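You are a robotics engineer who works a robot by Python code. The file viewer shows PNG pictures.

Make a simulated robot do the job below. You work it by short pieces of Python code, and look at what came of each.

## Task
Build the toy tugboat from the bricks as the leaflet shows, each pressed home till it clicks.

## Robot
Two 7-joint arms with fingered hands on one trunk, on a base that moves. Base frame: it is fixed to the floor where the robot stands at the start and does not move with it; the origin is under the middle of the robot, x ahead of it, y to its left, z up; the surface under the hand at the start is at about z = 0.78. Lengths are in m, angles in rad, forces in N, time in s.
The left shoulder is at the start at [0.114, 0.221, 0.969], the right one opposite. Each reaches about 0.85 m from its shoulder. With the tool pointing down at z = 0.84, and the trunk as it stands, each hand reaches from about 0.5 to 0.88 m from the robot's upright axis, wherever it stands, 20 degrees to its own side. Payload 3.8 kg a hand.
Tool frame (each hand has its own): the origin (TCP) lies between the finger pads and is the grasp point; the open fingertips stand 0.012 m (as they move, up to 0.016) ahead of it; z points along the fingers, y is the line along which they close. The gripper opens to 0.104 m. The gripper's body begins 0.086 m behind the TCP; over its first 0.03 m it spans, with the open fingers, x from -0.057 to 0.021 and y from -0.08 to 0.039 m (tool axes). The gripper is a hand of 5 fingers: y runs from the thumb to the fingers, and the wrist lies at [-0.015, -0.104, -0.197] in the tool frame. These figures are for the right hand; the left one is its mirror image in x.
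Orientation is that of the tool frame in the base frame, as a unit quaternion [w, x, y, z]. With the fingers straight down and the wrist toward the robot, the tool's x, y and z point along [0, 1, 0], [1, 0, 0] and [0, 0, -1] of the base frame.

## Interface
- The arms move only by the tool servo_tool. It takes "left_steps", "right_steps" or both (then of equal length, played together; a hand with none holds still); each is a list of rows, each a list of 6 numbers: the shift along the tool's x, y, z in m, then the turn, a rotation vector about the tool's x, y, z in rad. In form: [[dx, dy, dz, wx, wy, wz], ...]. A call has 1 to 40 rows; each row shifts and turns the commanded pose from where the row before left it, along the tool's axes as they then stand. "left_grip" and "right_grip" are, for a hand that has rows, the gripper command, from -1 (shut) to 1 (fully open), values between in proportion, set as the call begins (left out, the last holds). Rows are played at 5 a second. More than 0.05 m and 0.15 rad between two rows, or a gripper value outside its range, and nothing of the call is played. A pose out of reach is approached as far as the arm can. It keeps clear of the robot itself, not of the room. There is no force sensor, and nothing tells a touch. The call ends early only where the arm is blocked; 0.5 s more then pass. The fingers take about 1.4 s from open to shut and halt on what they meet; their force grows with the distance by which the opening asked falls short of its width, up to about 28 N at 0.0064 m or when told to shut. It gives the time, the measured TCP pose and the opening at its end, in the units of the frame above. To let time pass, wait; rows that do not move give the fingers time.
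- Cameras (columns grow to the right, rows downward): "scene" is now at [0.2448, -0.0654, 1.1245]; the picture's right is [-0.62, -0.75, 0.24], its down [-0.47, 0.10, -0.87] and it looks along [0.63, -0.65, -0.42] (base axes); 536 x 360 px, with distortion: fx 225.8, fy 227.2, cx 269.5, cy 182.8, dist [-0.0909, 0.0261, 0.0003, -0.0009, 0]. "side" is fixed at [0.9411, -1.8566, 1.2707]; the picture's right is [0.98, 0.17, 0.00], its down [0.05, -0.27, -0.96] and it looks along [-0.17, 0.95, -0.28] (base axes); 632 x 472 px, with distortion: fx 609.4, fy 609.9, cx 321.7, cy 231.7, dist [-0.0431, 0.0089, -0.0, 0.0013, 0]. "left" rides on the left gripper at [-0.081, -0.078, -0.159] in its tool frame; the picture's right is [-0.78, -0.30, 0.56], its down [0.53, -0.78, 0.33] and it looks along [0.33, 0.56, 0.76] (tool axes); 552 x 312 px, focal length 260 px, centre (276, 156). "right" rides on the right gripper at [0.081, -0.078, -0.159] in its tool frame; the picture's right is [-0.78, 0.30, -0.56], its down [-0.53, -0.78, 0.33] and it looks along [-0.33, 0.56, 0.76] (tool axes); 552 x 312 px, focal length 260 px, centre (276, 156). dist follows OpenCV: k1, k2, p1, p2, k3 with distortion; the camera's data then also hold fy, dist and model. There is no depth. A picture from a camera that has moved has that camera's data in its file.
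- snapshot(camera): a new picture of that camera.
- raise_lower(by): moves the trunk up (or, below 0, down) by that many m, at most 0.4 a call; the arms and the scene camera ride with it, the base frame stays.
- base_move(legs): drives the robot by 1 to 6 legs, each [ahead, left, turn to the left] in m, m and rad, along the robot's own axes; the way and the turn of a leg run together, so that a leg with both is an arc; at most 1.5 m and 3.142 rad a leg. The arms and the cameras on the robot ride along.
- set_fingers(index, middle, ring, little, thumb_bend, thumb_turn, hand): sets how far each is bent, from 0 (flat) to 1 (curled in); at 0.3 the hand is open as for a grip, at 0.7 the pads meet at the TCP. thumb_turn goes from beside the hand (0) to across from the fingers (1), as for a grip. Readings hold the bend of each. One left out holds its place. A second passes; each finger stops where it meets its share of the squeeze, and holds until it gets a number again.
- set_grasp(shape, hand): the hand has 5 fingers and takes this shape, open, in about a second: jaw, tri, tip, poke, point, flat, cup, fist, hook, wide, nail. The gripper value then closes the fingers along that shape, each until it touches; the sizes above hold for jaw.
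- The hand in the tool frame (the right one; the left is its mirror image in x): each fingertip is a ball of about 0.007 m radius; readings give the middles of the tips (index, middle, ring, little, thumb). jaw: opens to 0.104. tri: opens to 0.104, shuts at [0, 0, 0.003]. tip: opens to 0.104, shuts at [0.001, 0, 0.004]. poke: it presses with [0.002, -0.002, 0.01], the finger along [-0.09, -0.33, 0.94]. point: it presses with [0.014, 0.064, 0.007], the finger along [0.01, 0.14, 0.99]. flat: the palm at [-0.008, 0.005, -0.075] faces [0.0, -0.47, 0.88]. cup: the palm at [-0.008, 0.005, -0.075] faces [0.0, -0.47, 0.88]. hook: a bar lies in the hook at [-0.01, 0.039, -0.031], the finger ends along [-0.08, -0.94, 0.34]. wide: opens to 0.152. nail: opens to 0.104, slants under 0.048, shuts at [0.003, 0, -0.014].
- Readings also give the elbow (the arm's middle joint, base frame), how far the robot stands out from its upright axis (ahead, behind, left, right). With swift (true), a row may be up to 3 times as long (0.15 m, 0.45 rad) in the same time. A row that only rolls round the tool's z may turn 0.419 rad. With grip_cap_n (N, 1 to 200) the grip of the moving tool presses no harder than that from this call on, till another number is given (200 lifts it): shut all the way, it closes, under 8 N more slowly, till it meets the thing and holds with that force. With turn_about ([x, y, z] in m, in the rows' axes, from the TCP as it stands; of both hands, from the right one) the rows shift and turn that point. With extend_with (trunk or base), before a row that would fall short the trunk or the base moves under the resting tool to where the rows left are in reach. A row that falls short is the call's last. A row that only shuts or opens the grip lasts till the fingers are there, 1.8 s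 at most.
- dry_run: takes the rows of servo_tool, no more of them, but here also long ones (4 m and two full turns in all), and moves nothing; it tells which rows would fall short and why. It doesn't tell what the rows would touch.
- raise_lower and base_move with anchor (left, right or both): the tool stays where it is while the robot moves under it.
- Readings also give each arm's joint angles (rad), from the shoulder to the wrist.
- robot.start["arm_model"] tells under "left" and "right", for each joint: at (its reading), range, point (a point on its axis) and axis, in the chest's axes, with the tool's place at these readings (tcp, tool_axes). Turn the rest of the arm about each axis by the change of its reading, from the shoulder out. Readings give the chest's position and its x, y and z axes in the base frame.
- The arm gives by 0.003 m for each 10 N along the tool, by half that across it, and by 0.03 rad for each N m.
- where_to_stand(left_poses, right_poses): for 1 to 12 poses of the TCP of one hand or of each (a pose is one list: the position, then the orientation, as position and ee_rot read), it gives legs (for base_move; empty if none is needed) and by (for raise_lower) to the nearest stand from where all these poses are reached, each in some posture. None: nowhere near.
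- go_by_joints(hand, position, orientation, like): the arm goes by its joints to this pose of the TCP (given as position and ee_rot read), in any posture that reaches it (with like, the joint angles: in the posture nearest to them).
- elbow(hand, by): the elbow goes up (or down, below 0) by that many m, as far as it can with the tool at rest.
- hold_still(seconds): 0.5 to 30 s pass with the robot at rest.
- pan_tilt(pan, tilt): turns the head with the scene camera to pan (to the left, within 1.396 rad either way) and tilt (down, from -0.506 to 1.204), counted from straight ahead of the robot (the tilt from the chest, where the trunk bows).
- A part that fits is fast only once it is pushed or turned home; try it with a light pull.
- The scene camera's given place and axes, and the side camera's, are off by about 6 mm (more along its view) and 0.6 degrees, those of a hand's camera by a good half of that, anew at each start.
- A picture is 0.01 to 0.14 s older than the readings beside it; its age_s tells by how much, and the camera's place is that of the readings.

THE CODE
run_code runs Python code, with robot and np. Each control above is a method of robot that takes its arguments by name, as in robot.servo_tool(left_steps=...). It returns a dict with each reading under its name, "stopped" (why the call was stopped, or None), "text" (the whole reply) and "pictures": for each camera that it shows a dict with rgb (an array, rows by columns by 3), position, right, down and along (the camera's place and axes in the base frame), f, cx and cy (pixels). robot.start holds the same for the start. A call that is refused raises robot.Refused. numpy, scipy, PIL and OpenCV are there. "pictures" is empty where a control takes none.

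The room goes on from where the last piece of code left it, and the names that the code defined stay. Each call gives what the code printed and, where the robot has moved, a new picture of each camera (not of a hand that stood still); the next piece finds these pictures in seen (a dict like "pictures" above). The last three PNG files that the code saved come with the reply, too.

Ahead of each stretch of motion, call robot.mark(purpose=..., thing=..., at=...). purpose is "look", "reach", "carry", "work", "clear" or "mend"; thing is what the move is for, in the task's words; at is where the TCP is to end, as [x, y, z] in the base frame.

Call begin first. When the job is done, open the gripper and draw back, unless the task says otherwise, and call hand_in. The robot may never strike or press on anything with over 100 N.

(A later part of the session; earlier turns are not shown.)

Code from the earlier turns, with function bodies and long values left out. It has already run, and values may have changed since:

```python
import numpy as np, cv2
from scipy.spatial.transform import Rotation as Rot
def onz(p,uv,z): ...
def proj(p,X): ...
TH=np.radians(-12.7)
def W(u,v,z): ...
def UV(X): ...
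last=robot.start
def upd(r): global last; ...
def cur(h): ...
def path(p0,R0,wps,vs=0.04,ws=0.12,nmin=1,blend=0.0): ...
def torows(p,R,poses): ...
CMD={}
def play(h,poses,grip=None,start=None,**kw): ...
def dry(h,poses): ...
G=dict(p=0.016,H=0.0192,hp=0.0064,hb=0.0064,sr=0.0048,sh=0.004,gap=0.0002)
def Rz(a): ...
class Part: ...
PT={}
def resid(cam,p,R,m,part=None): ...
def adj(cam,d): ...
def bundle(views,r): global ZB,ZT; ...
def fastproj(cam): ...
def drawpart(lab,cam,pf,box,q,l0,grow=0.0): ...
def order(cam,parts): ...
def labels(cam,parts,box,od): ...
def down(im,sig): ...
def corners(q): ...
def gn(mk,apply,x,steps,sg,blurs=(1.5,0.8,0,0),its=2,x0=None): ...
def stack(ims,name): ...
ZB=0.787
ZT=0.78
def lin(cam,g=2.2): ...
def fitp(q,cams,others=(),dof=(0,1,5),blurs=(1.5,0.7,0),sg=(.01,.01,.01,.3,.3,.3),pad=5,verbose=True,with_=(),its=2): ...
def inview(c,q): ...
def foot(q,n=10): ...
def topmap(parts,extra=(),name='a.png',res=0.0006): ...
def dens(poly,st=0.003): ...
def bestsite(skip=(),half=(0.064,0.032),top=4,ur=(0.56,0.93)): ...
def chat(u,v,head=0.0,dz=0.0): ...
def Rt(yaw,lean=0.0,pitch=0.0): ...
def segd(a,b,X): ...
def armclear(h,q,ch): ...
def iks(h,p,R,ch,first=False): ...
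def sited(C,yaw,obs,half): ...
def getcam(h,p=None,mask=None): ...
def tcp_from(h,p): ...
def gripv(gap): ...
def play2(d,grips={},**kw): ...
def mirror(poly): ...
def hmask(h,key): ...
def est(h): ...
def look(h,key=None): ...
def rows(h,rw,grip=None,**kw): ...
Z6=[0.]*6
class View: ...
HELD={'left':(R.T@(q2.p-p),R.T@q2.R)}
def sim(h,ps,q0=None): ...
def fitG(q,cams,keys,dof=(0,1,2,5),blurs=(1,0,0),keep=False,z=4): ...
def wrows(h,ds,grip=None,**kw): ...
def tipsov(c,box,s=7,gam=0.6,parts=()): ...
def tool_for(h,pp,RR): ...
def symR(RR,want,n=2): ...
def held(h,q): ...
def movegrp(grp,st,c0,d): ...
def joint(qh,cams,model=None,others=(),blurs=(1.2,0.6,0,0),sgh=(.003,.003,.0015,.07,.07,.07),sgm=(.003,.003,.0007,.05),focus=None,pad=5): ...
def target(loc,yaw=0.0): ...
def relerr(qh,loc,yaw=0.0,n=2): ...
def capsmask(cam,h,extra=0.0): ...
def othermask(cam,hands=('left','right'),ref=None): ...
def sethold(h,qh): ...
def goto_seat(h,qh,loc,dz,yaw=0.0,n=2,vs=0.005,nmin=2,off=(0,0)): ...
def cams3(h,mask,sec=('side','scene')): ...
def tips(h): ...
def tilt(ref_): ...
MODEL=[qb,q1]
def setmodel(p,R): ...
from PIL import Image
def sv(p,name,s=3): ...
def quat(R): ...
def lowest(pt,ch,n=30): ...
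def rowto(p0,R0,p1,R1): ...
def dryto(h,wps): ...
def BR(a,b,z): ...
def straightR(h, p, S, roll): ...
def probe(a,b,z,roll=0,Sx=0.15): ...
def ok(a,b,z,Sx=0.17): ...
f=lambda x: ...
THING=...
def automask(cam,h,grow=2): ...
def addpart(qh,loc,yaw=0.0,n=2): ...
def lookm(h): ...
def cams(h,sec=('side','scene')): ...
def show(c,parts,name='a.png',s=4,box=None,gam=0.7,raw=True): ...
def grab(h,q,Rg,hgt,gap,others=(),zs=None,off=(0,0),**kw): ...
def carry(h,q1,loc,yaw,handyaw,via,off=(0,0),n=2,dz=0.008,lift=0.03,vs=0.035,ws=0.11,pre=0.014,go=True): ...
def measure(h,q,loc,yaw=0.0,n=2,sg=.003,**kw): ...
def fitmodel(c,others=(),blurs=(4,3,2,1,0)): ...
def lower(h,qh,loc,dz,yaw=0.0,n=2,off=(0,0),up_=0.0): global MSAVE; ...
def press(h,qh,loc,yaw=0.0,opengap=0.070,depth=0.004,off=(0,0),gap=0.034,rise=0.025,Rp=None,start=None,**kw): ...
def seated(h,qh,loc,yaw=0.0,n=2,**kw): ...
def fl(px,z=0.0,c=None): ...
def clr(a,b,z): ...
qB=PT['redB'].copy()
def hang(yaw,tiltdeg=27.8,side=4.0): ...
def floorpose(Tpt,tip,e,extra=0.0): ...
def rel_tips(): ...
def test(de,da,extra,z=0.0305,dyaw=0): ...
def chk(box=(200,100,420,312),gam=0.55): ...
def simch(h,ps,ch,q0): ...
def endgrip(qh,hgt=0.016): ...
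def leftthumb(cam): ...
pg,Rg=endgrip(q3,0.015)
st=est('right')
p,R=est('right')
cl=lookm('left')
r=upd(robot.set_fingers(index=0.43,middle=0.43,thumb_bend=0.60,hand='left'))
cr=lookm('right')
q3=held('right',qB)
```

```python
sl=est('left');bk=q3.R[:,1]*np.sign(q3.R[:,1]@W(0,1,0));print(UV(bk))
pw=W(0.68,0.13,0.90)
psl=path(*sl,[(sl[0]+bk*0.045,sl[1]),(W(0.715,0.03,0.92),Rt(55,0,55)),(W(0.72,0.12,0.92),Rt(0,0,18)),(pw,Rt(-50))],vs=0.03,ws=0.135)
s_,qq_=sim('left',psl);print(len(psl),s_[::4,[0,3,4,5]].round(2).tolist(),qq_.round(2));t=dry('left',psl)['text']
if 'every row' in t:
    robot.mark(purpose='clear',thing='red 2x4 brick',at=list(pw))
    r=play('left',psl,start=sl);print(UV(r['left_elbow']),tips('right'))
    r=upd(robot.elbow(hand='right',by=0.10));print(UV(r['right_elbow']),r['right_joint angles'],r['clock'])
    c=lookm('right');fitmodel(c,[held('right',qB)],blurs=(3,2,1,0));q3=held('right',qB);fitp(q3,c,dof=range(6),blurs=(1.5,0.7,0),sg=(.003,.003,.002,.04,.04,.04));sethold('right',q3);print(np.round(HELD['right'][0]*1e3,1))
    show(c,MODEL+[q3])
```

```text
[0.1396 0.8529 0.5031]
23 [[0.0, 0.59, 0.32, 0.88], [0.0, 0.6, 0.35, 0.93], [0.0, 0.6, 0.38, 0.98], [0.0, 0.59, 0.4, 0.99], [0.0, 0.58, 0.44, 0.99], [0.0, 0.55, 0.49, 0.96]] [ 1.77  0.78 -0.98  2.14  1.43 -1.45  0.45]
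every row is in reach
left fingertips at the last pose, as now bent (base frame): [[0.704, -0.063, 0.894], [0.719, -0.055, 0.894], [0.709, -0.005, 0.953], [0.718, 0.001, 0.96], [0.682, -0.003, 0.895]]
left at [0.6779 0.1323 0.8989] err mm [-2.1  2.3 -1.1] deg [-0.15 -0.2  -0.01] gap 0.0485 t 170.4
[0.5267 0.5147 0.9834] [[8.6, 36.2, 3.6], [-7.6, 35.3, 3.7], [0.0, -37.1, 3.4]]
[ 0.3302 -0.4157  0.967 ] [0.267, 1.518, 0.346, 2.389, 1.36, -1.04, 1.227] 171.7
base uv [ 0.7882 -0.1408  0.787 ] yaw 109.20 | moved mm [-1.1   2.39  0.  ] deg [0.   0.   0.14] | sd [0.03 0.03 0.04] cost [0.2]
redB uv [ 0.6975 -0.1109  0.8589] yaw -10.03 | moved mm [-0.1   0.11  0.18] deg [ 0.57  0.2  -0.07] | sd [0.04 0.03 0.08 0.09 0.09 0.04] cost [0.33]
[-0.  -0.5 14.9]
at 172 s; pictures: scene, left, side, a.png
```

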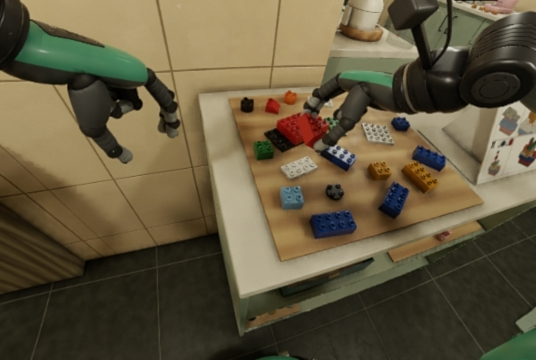

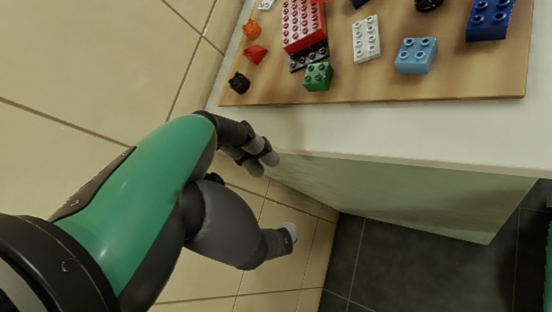

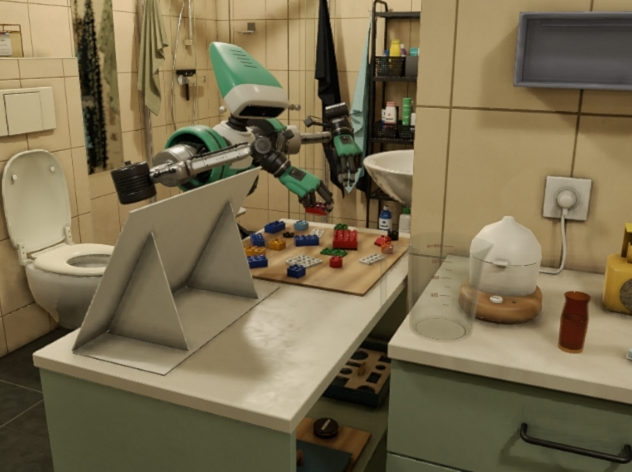

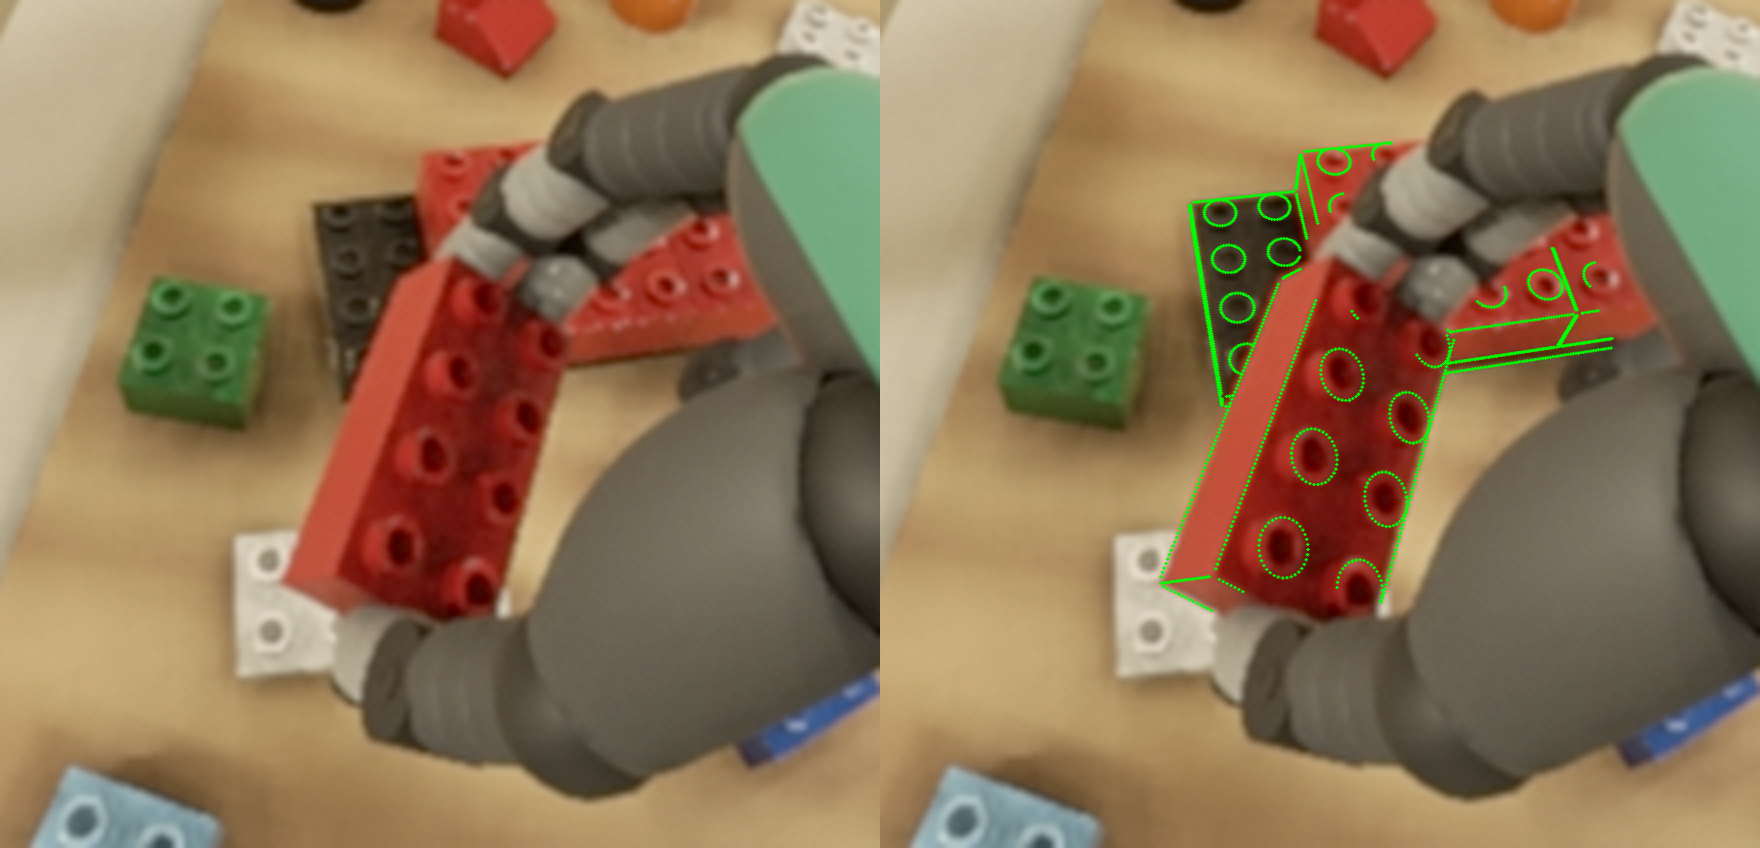

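```python
def carry(h,q1,loc,yaw,handyaw,via,off=(0,0),n=2,dz=0.009,lift=0.03,vs=0.035,ws=0.11,pre=0.014,go=True,minel=0.88):
    tp,TR=target(loc,yaw);st=est(h)
    TR=symR(TR,Rt(handyaw)@HELD[h][1],n);o=MODEL[0].R@[off[0],off[1],0]
    ph,Rh=tool_for(h,tp+[0,0,dz]+o,TR)
    pm,Rm=tool_for(h,tp+[0,0,dz+pre]+o*2.5,TR)
    ps=path(*st,([(st[0]+[0,0,lift],st[1])] if lift else [])+via+[(pm,Rm)],vs=vs,ws=ws)
    ps=ps+[(pm+(ph-pm)*f,Rh) for f in (0.45,0.85,1.0)]
    s_,qq=sim(h,ps);print('rows',len(ps),'ikerr',s_[:,0].max().round(4),'clear',s_[:,1:3].min(0).round(3),'elbow',s_[-1,3:].round(3),'minz',s_[:,5].min().round(3),qq.round(2))
    t=robot.dry_run(**{h+'_steps':torows(*st,ps)})['text'].split('\n')[0]
    if 'every row' not in t or s_[:,1:3].min()<0.02: print('NOT MOVED',t);raise SystemExit
    if not go: return ps
    robot.mark(purpose='carry',thing=THING[q1.name],at=[float(a) for a in ph-[0,0,dz-0.003]])
    r=play(h,ps,start=st);print(tips(h),'elbow',UV(r[h+'_elbow']))
def measure(h,q,loc,yaw=0.0,n=2,sg=.003,coarse=True,**kw):
    cc=cams(h,**kw);q1=held(h,q)
    if coarse:
        b=MODEL[0];fitp(b,cc[0],[q1],with_=MODEL[1:],blurs=(3.5,2.2),verbose=False)
    joint(q1,cc,sgh=(.003,.003,sg,.07,.07,.07));relerr(q1,loc,yaw,n);sethold(h,q1);print('held',np.round(HELD[h][0]*1e3,1));return q1,cc
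LOC=(0.048,0,G['hb']);YAW=np.pi/2;q=qB
carry('right',q3,LOC,YAW,19,[],off=(0.003,0),lift=0,vs=0.02,pre=0.022)
q1,cc=measure('right',q,LOC,YAW);show(cc[0],MODEL+[q1])
```

```text
rows 12 ikerr 0.0001 clear [0.235 0.261] elbow [ 0.442 -0.331  1.138] minz 0.992 [-0.21  2.32  0.53  2.06  1.55 -0.62  0.78]
right at [ 0.7726 -0.0917  0.82  ] err mm [0.8 0.4 2.7] deg [ 0.14 -0.07  0.12] gap 0.0574 t 174.4
[[8.6, 36.2, 3.6], [-7.6, 35.3, 3.7], [0.0, -37.1, 3.4]] elbow [ 0.4387 -0.3357  1.1335]
model [ 0.7897 -0.1422  0.7864] 109.11 moved [ 1.13 -1.23 -0.63] 0.46 | held moved [-0.18 -0.26  0.21] [-1.23  0.05 -0.37] sd [0.06 0.06 0.1 ] [0.12 0.11 0.07] cams [-1.5 -0.1 -4.5  1.8] [0.53, 0.48, 0.36]
redB vs seat (model axes) mm [ 3.49  0.63 10.52] deg [ 0.39  1.05 -0.29]
held [-0.4 -0.8 14.7]
at 174 s; pictures: scene, right, side, a.png
```

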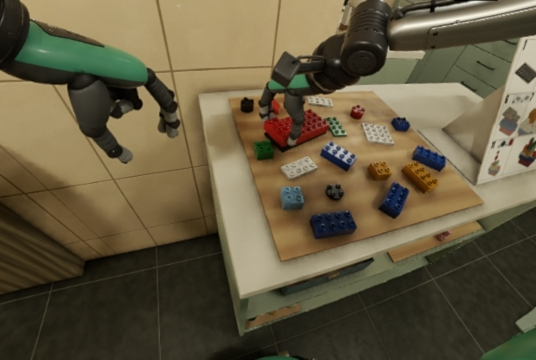

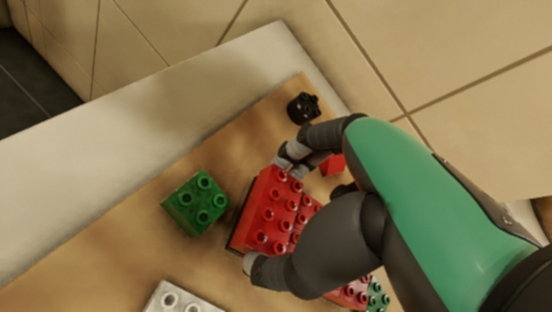

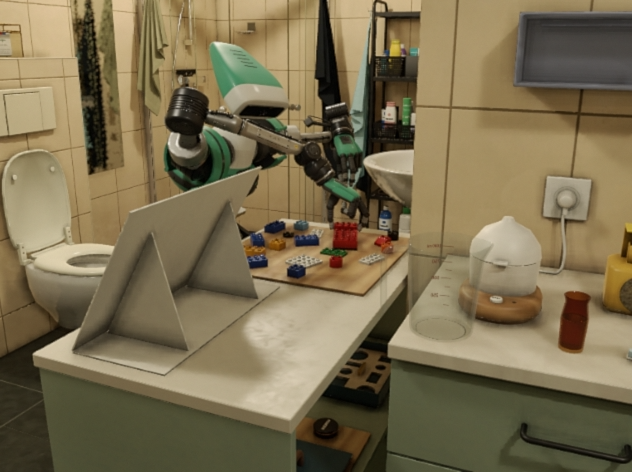

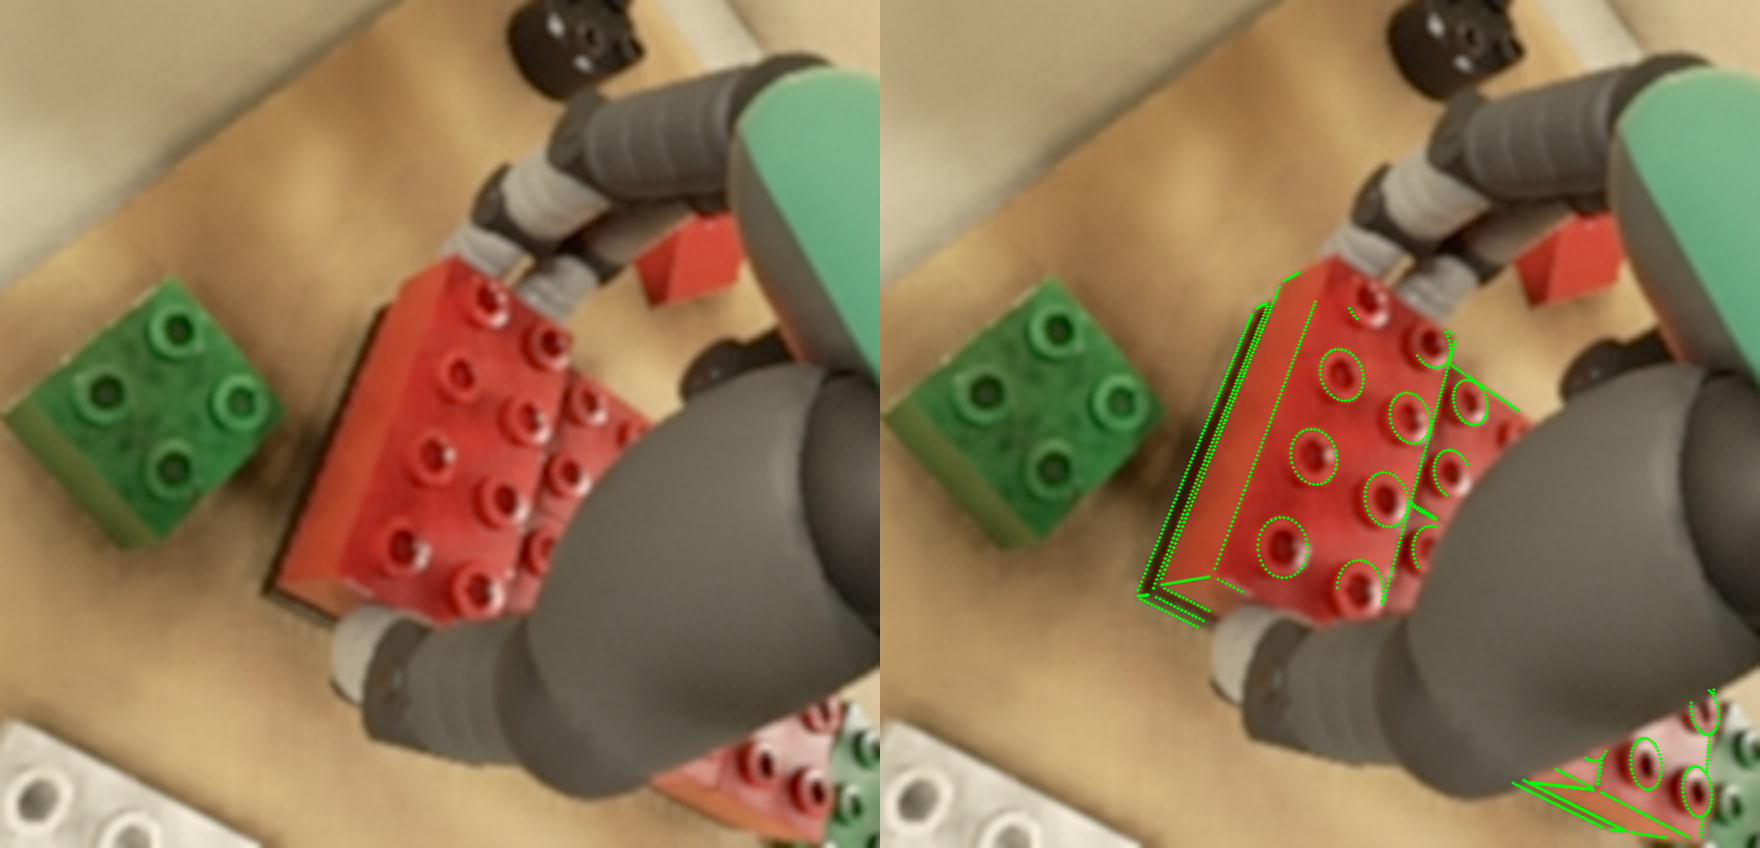

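```python
def err(qh,loc,yaw=0.0,n=2):
    tp,TR=target(loc,yaw);TR=symR(TR,qh.R,n);b=MODEL[0]
    return b.R.T@(qh.p-tp)*1e3,np.degrees(b.R.T@Rot.from_matrix(qh.R@TR.T).as_rotvec())
def settle(h,q,q1,loc,yaw=0.0,n=2,off=(0,0),tol=0.7,**kw):
    for k in range(3):
        d,a=err(q1,loc,yaw,n)
        if np.hypot(d[0]-off[0]*1e3,d[1]-off[1]*1e3)<1.6 and d[2]<8.5 and abs(a[2])<3: break
        goto_seat(h,q1,loc,0.0065,yaw,n,vs=0.003,nmin=3,off=off);q1,cc=measure(h,q,loc,yaw,n,coarse=False,**kw)
    lower(h,q1,loc,0.0022,yaw,n,off=off,up_=max(0,0.0058-d[2]*1e-3));print(tips(h))
    q1,cc=measure(h,q,loc,yaw,n,coarse=False,**kw);show(cc[0],MODEL+[q1]);return q1,cc
q1,cc=settle('right',q,q1,LOC,YAW,off=(0.0001,0))
```

```text
right at [ 0.7763 -0.0959  0.8157] err mm [1.8 0.2 1.7] deg [-0.21  0.14 -0.17] gap 0.0573 t 175.5
model [ 0.7899 -0.1432  0.7874] 109.14 moved [ 0.21 -0.9   1.06] 0.03 | held moved [ 0.07 -0.04 -0.08] [ 0.52 -0.07 -0.16] sd [0.06 0.05 0.09] [0.1  0.12 0.07] cams [-1.2 -0.2 -2.6  4.1] [0.52, 0.54, 0.39]
redB vs seat (model axes) mm [ 0.27 -0.1   5.86] deg [ 0.1  -0.22 -0.4 ]
held [-0.4 -0.7 14.8]
right at [ 0.7765 -0.0963  0.8143] err mm [1.8 0.7 3.5] deg [ 0.18 -0.64  0.23] gap 0.054 t 176.8
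[[8.1, 35.4, 3.9], [-9.4, 34.1, 4.0], [0.0, -34.1, 3.4]]
model [ 0.7902 -0.1435  0.789 ] 108.17 moved [ 0.25 -0.3   1.58] -0.97 | held moved [ 1.05  0.44 -1.18] [-0.29 -0.43 -0.81] sd [0.07 0.05 0.1 ] [0.11 0.13 0.08] cams [-0.5 -0.6 -0.3  6. ] [0.5, 0.58, 0.39]
redB vs seat (model axes) mm [-0.47 -0.54  2.6 ] deg [-0.85  0.41  0.27]
held [-0.4  0.4 16. ]
at 177 s; pictures: scene, right, side, a.png
```

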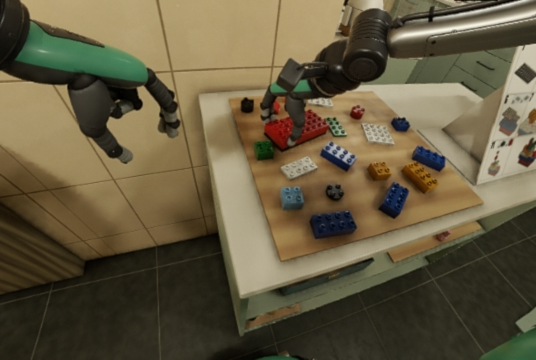

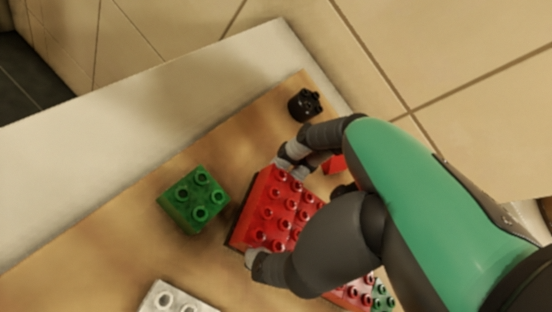

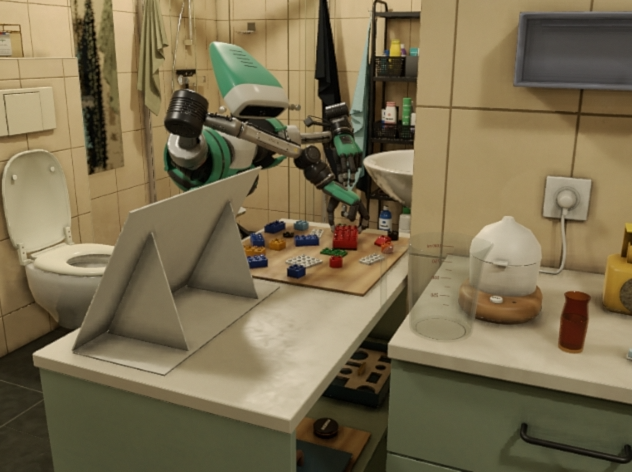

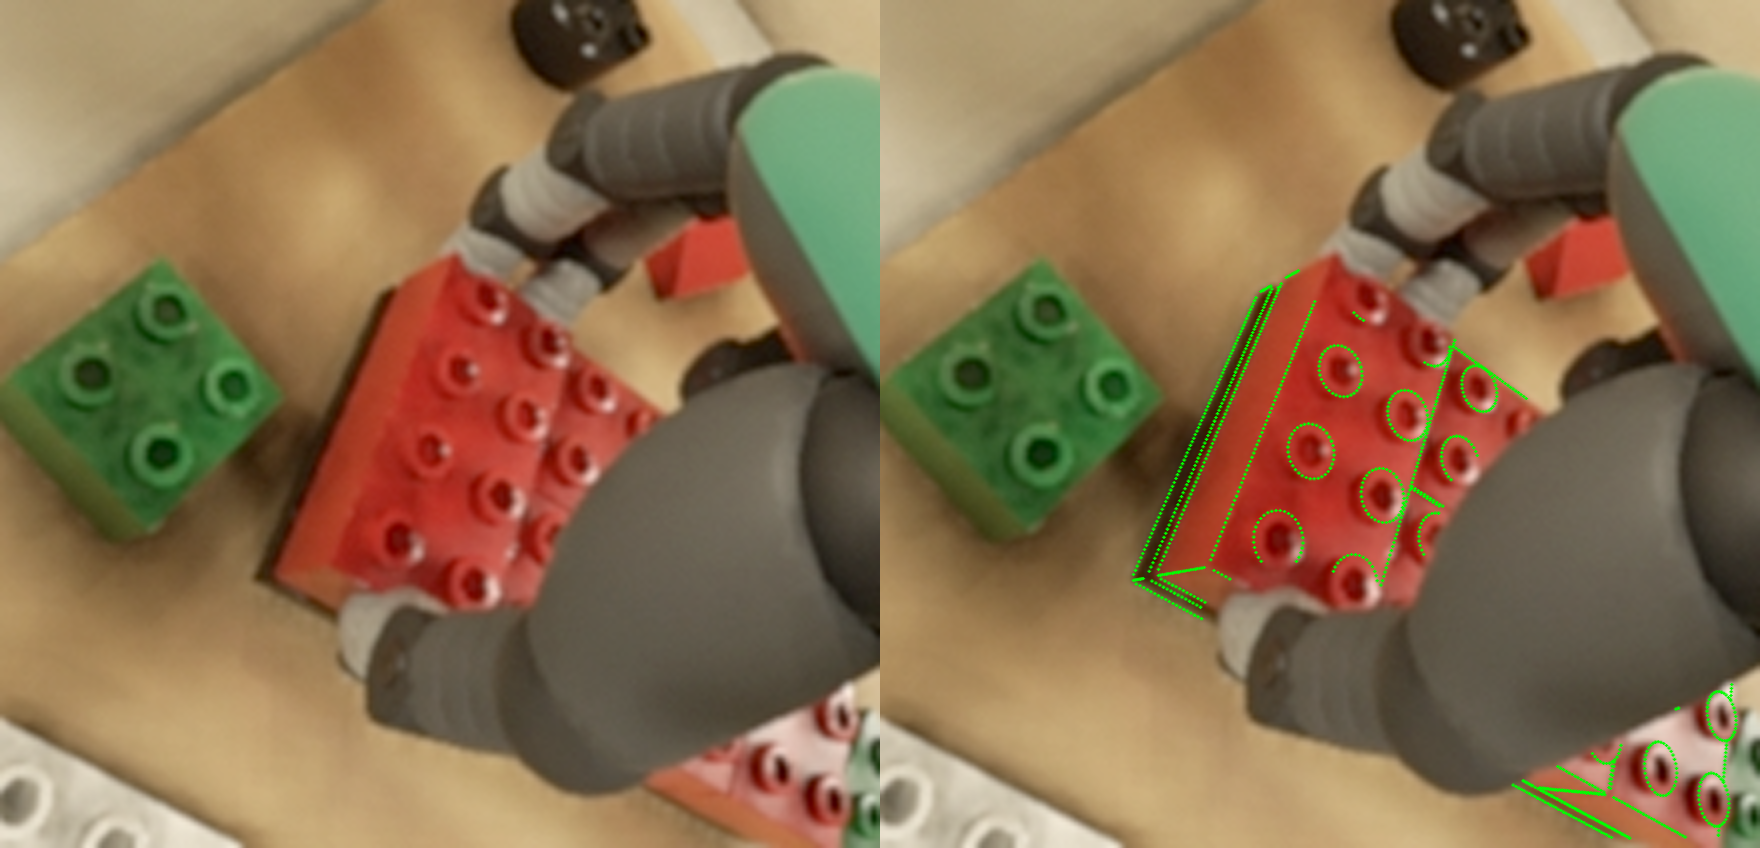

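```python
press('right',q1,LOC,YAW)
cc=seated('right',q1,LOC,YAW)
```

```text
right at [ 0.7774 -0.0962  0.8356] err mm [ 2.1  1.7 -2. ] deg [ 0.06 -0.04  0.03] gap 0.0694 t 178.8
right at [ 0.7769 -0.0946  0.8251] err mm [ 1.7  3.2 16.5] deg [ 0.12 -1.11  0.04] gap 0.0297 t 181.0
pressed: TCP over seated top 11.0 mm, lag 15.0 [[8.1, 17.8, 3.3], [-8.6, 19.7, 2.2], [0.7, -17.8, 2.3]]
model [ 0.7908 -0.1417  0.7875] 107.83 moved [ 0.57  0.17 -1.52] 0.79 | held moved [-0.58  0.18  1.42] [-1.99 -0.24  1.01] sd [0.12 0.13 0.21] [0.29 0.22 0.14] cams [-1.  -0.3 -3.1  2.7] [0.46, 0.68, 0.4]
redB vs seat (model axes) mm [0.02 0.5  3.94] deg [0.37 1.97 0.22]
at 181 s; pictures: scene, right, side, a.png
```

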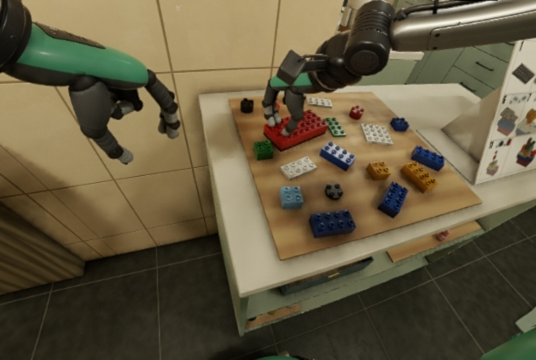

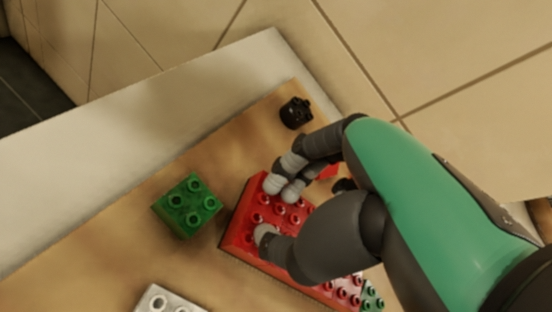

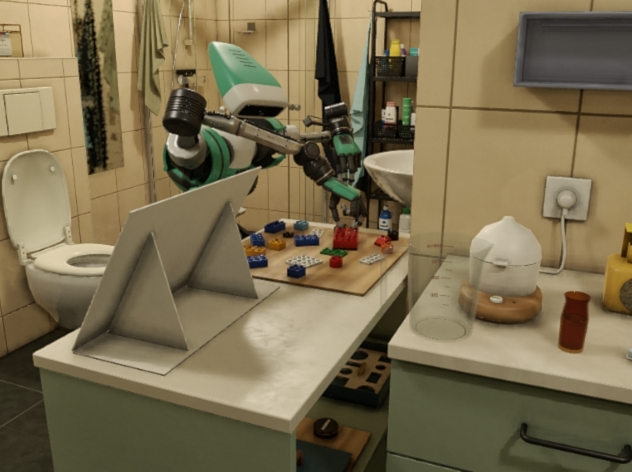

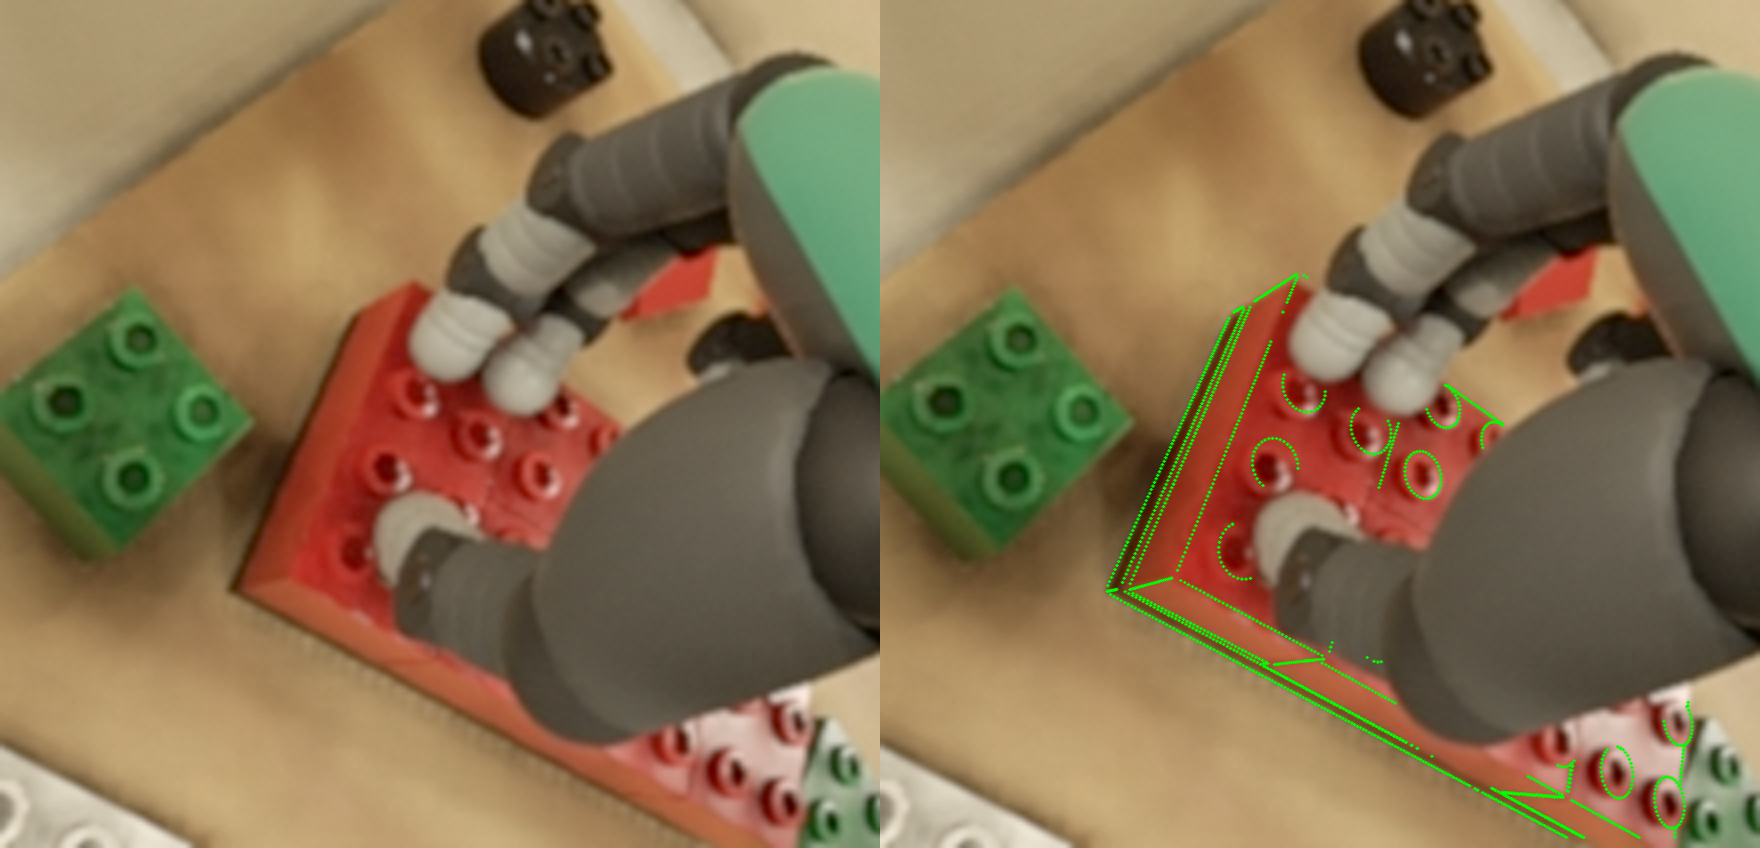

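```python
def seatscan(c,qh,loc,yaw=0.0,n=2,hs=(-1,0,1,2,3,4),name='a.png',box=None):
    keep=(MODEL[0].p.copy(),MODEL[0].R.copy());out=[];best=None
    qq=qh.copy();tp,TR=target(loc,yaw);qq.p=tp;qq.R=symR(TR,qh.R,n)
    fitp(MODEL[0],c,with_=MODEL[1:]+[qq],dof=(0,1,2,5),blurs=(2.5,1.2,0.5),sg=(.005,.005,.002,.02,.02,.05),verbose=False);k2=(MODEL[0].p.copy(),MODEL[0].R.copy())
    for hh in hs:
        setmodel(*k2);tp,TR=target(loc,yaw);qq.p=tp+[0,0,hh*1e-3];qq.R=symR(TR,qh.R,n)
        vs=fitp(MODEL[0],c,with_=MODEL[1:]+[qq],dof=range(6),blurs=(0.6,0),sg=(.003,.003,.002,.015,.015,.03),verbose=False);out.append(float(vs[0].cost))
        if best is None or out[-1]<best[0]: best=(out[-1],[a.copy() for a in MODEL+[qq]])
    print('seat scan',dict(zip(hs,np.round(out,3))));show(c,best[1],name,box=box);setmodel(*keep)
seatscan(cc[0],q1,LOC,YAW)
```

```text
seat scan {-1: np.float64(0.453), 0: np.float64(0.441), 1: np.float64(0.455), 2: np.float64(0.463), 3: np.float64(0.455), 4: np.float64(0.459)}
at 181 s; pictures: a.png
```

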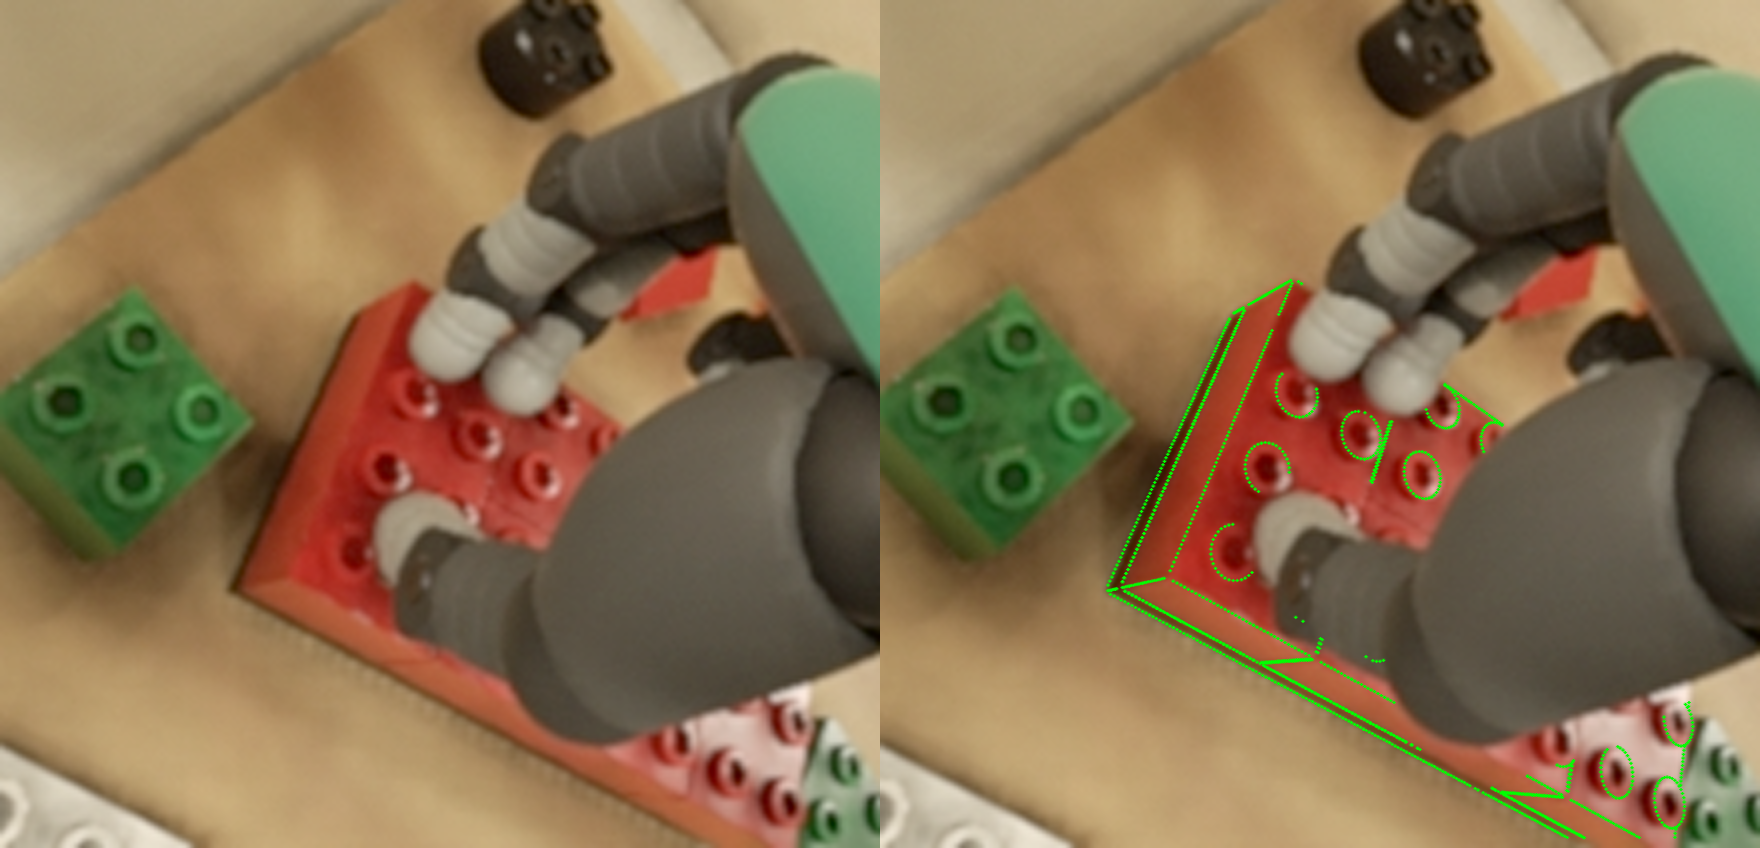

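```python
def unpress(h,clear=0.014,gap=None):
    t=np.array(last[h+'_fingertips']);g=max(0.0005,(t[0,1]+t[1,1])/2-t[4,1]-0.0148) if gap is None else gap
    st=CMD[h];z1=est(h)[0][2]
    robot.mark(purpose='clear',thing='tugboat',at=[float(st[0][0]),float(st[0][1]),float(z1+clear)])
    play(h,[(np.r_[st[0][:2],z],st[1]) for z in (st[0][2]+0.6*(z1-st[0][2]),z1+0.001,z1+0.5*clear,z1+clear)],gripv(g),start=st);print(tips(h))
    c=lookm(h);keep=(MODEL[0].p.copy(),MODEL[0].R.copy())
    fitp(MODEL[0],c,with_=MODEL[1:],dof=range(6),blurs=(3,1.5,0.7,0),sg=(.005,.005,.006,.05,.05,.05))
    zz=MODEL[0].p[2]-ZB;tl=np.degrees(np.arccos(MODEL[0].R[2,2]));print('model height %.1f mm tilt %.1f'%(zz*1e3,tl));show(c,MODEL,'b.png',s=3,box=(60,60,420,312) if h=='right' else (132,60,492,312),raw=False)
    setmodel(np.r_[MODEL[0].p[:2],ZB],Rz(MODEL[0].yaw));return c,(zz<0.004 and tl<2)
addpart(q1,LOC,YAW)
c,okk=unpress('right');print(okk)
```

```text
right at [ 0.7756 -0.0979  0.8387] err mm [ 0.4 -0.   1.1] deg [-0.04  0.02  0.03] gap 0.0216 t 182.4
[[8.0, 15.9, 2.8], [-9.8, 17.6, 2.6], [0.6, -12.5, 0.9]]
base uv [ 0.7858 -0.1423  0.7899] yaw 105.89 | moved mm [-4.33  1.19  2.87] deg [ 0.93  2.13 -2.25] | sd [0.05 0.08 0.11 0.06 0.1  0.04] cost [0.54]
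model height 2.9 mm tilt 2.3
False
at 182 s; pictures: scene, right, side, b.png
```

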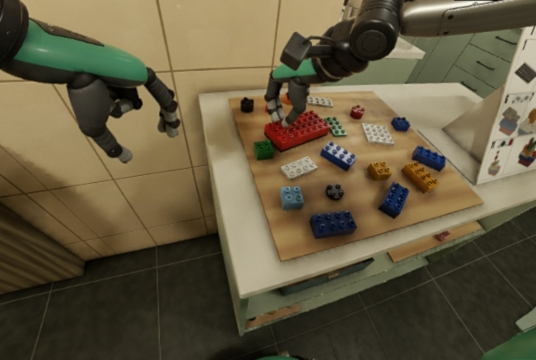

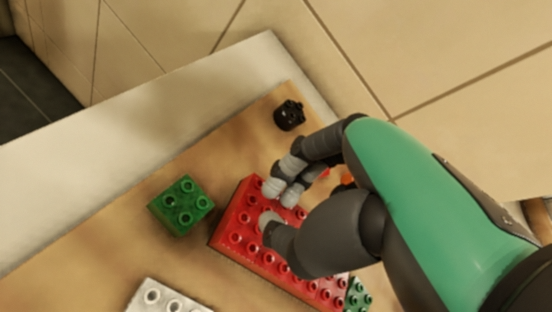

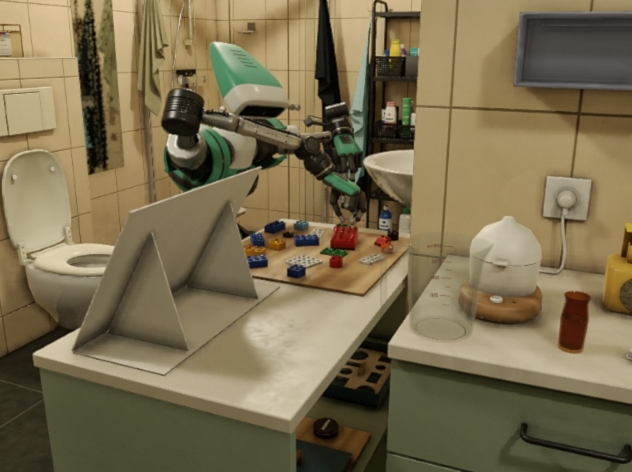

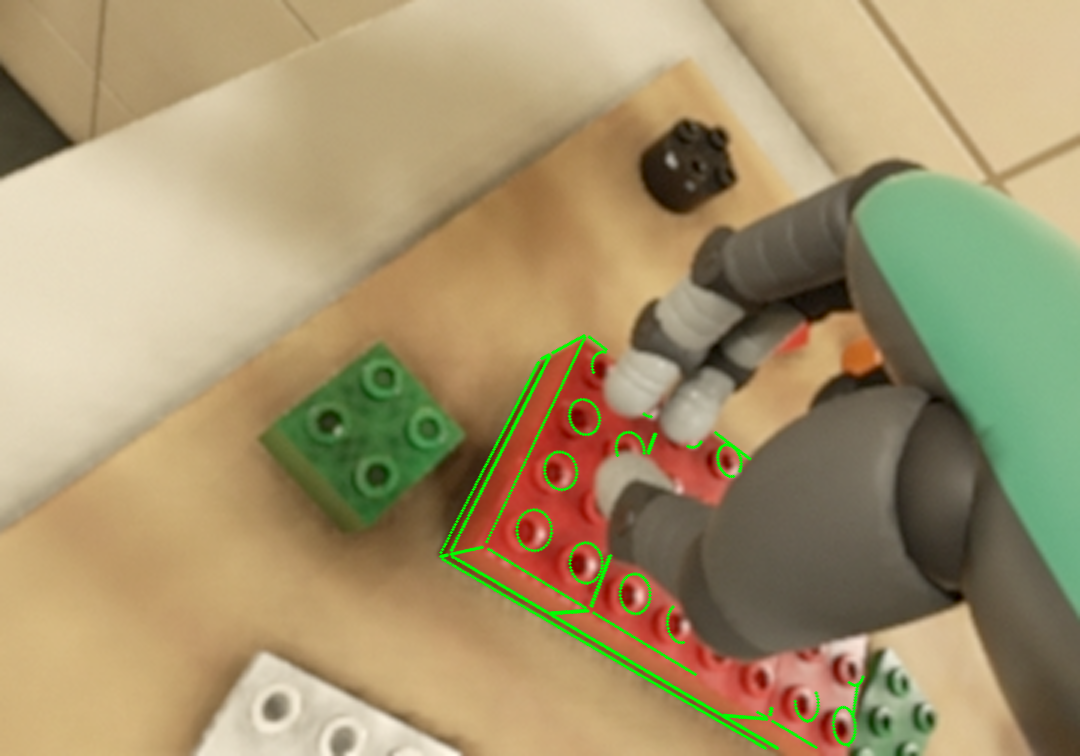

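```python
def zoom(names=('side','scene','left'),X=None,fn='a.png',w=0.075):
    X=MODEL[0].p+[0,0,0.025] if X is None else X;ims=[]
    for k in names:
        c_=look(k);uv=proj(c_,X)[0];d=(X-c_['position'])@c_['along'];r_=int(w/d*c_['f'])+4
        x0,y0=int(uv[0])-r_,int(uv[1])-r_;im=np.pad(c_['raw'],((200,200),(200,200),(0,0)))[y0+200:y0+200+2*r_,x0+200:x0+200+2*r_]
        ims.append(cv2.resize(im,(640,640),interpolation=cv2.INTER_CUBIC) if im.size else np.zeros((640,640,3),np.uint8))
    Image.fromarray(np.hstack(ims)).save(fn)
zoom();r=robot.snapshot(camera='right');print(last['right_bend'])
```

```text
[0.64, 0.63, 1.0, 1.0, 0.63, 1.0]
at 182 s; pictures: a.png
```

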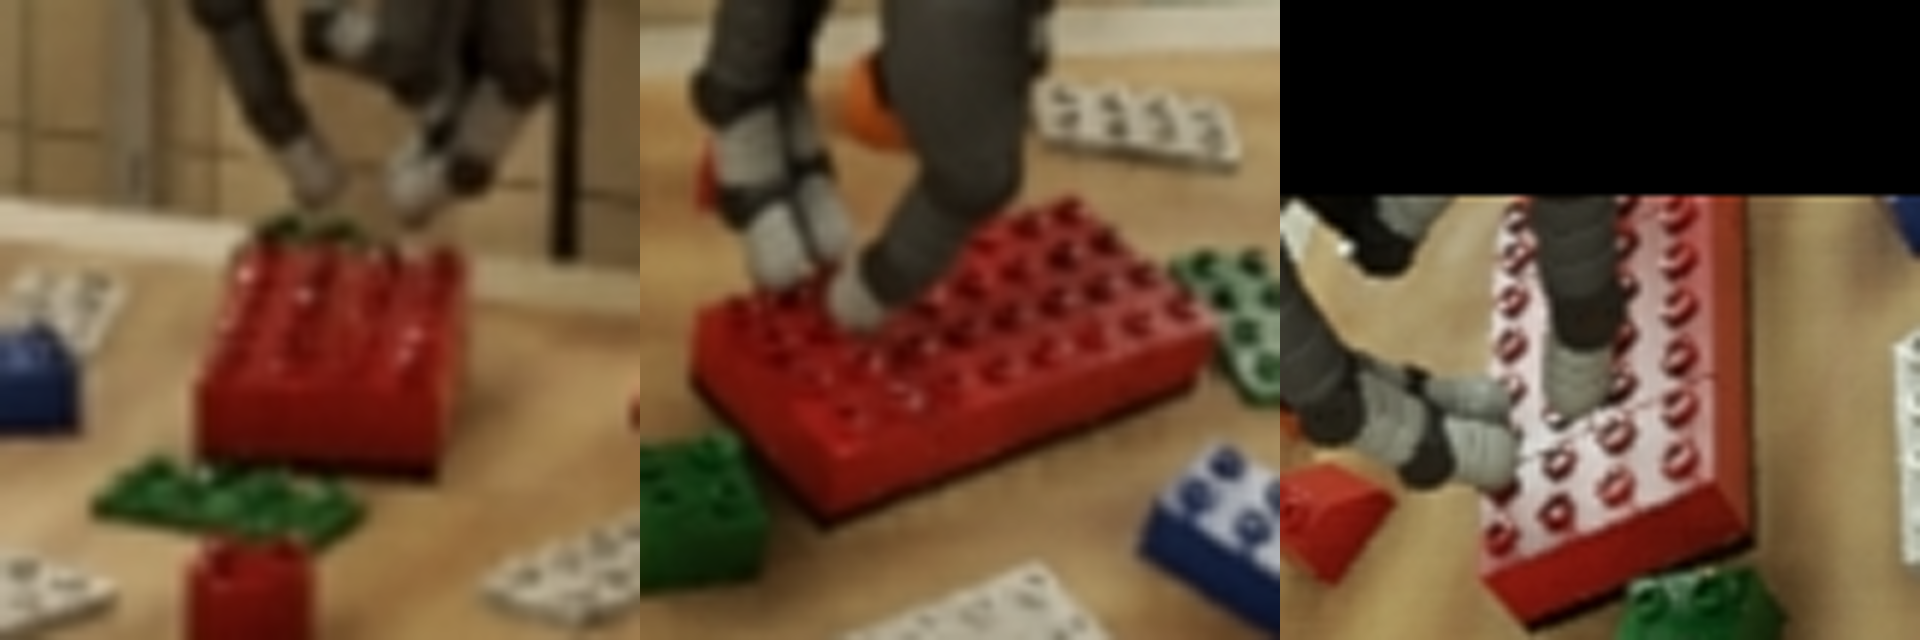

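```python
def reach(h,q,yaw,gap,via,hgt=0.015,hover=0.036,lift=0.025,vs=0.04,ws=0.12,go=True,minclear=0.012,Rg=None,start=None,other=None):
    Rg=Rt(yaw) if Rg is None else Rg;pg=q.p+[0,0,hgt];st=est(h) if start is None else start
    ps=path(*st,([(st[0]+[0,0,lift],st[1])] if lift else [])+via+[(pg+[0,0,hover+0.012],Rg),(pg+[0,0,hover],Rg)],vs=vs,ws=ws)
    s_,qq=sim(h,ps+[(pg,Rg)]);print('rows',len(ps),'ikerr',s_[:,0].max().round(4),'clear',s_[:,1:3].min(0).round(3),'elbow',s_[-1,3:].round(3),'minz',s_[:,5].min().round(3),qq.round(2))
    t=robot.dry_run(**{h+'_steps':torows(*st,ps+[(pg,Rg)])})['text'].split('\n')[0]
    if 'every row' not in t or s_[:,1:3].min()<minclear: print('NOT MOVED',t);return None
    if not go: return None
    robot.mark(purpose='reach',thing=THING[q.name],at=[float(a) for a in pg])
    if other is None: r=play(h,ps,gripv(gap),start=st)
    else:
        oh=other[0];a={h+'_steps':torows(*st,ps),oh+'_steps':torows(*cur(oh),other[1])};n=max(len(v) for v in a.values())
        a={k:v+[[0.]*6]*(n-len(v)) for k,v in a.items()};a[h+'_grip']=gripv(gap)
        if len(other)>2 and other[2] is not None: a[oh+'_grip']=gripv(other[2])
        r=upd(robot.servo_tool(**a));CMD[h]=ps[-1];print(h,UV(cur(h)[0]),oh,UV(cur(oh)[0]),r['clock'])
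    print('elbow',UV(r[h+'_elbow']))
    c=lookm(h);fitp(q,c,blurs=(3,1.8,0.8,0));show(c,[q],s=3,box=(0,0,552,312),raw=False);return c
q=PT['blueC'];yw=np.degrees(q.yaw-TH)-90;print(UV(q.p),yw)
reach('right',q,yw,0.045,[(W(0.72,-0.27,0.87),Rt(-20))],go=False)
```

```text
[ 0.6558 -0.4057  0.787 ] -47.379006169284345
rows 13 ikerr 0.0002 clear [0.022 0.015] elbow [ 0.262 -0.394  1.088] minz 1.067 [ 0.92  2.05 -0.7   2.17  1.2  -1.04  1.37]
at 182 s; pictures: scene, side
```

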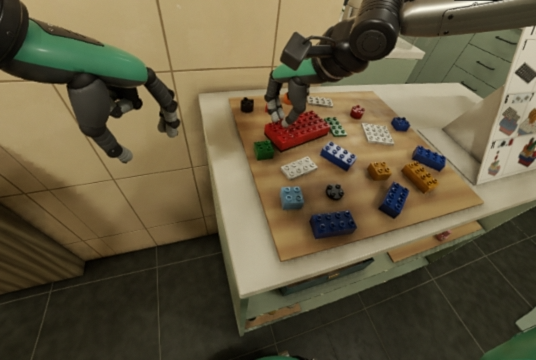

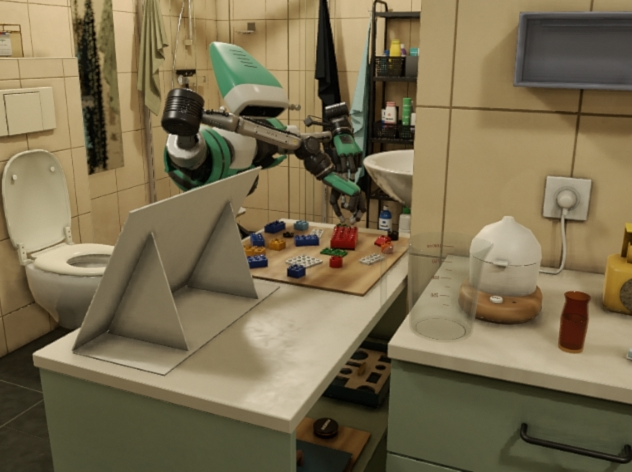

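```python
cS=look('scene');print('leaflet corner',UV(onz(cS,(477,183),ZT)))
c=reach('right',q,yw,0.045,[(W(0.72,-0.27,0.87),Rt(-20))])
zoom(('side','scene'),X=q.p+[0,0,0.05],fn='b.png',w=0.12)
```

```text
leaflet corner [[ 0.5786 -0.5045  0.78  ]]
rows 13 ikerr 0.0002 clear [0.022 0.015] elbow [ 0.262 -0.394  1.088] minz 1.067 [ 0.92  2.05 -0.7   2.17  1.2  -1.04  1.37]
right at [ 0.657  -0.4046  0.836 ] err mm [ 1.2  1.2 -2. ] deg [0.2  0.11 0.1 ] gap 0.0437 t 185.8
elbow [ 0.2569 -0.3835  1.1063]
blueC uv [ 0.655  -0.4062  0.787 ] yaw 42.63 | moved mm [-0.78 -0.49  0.  ] deg [0.   0.   0.01] | sd [0.02 0.02 0.05] cost [0.37]
at 186 s; pictures: scene, right, side, a.png, b.png
```

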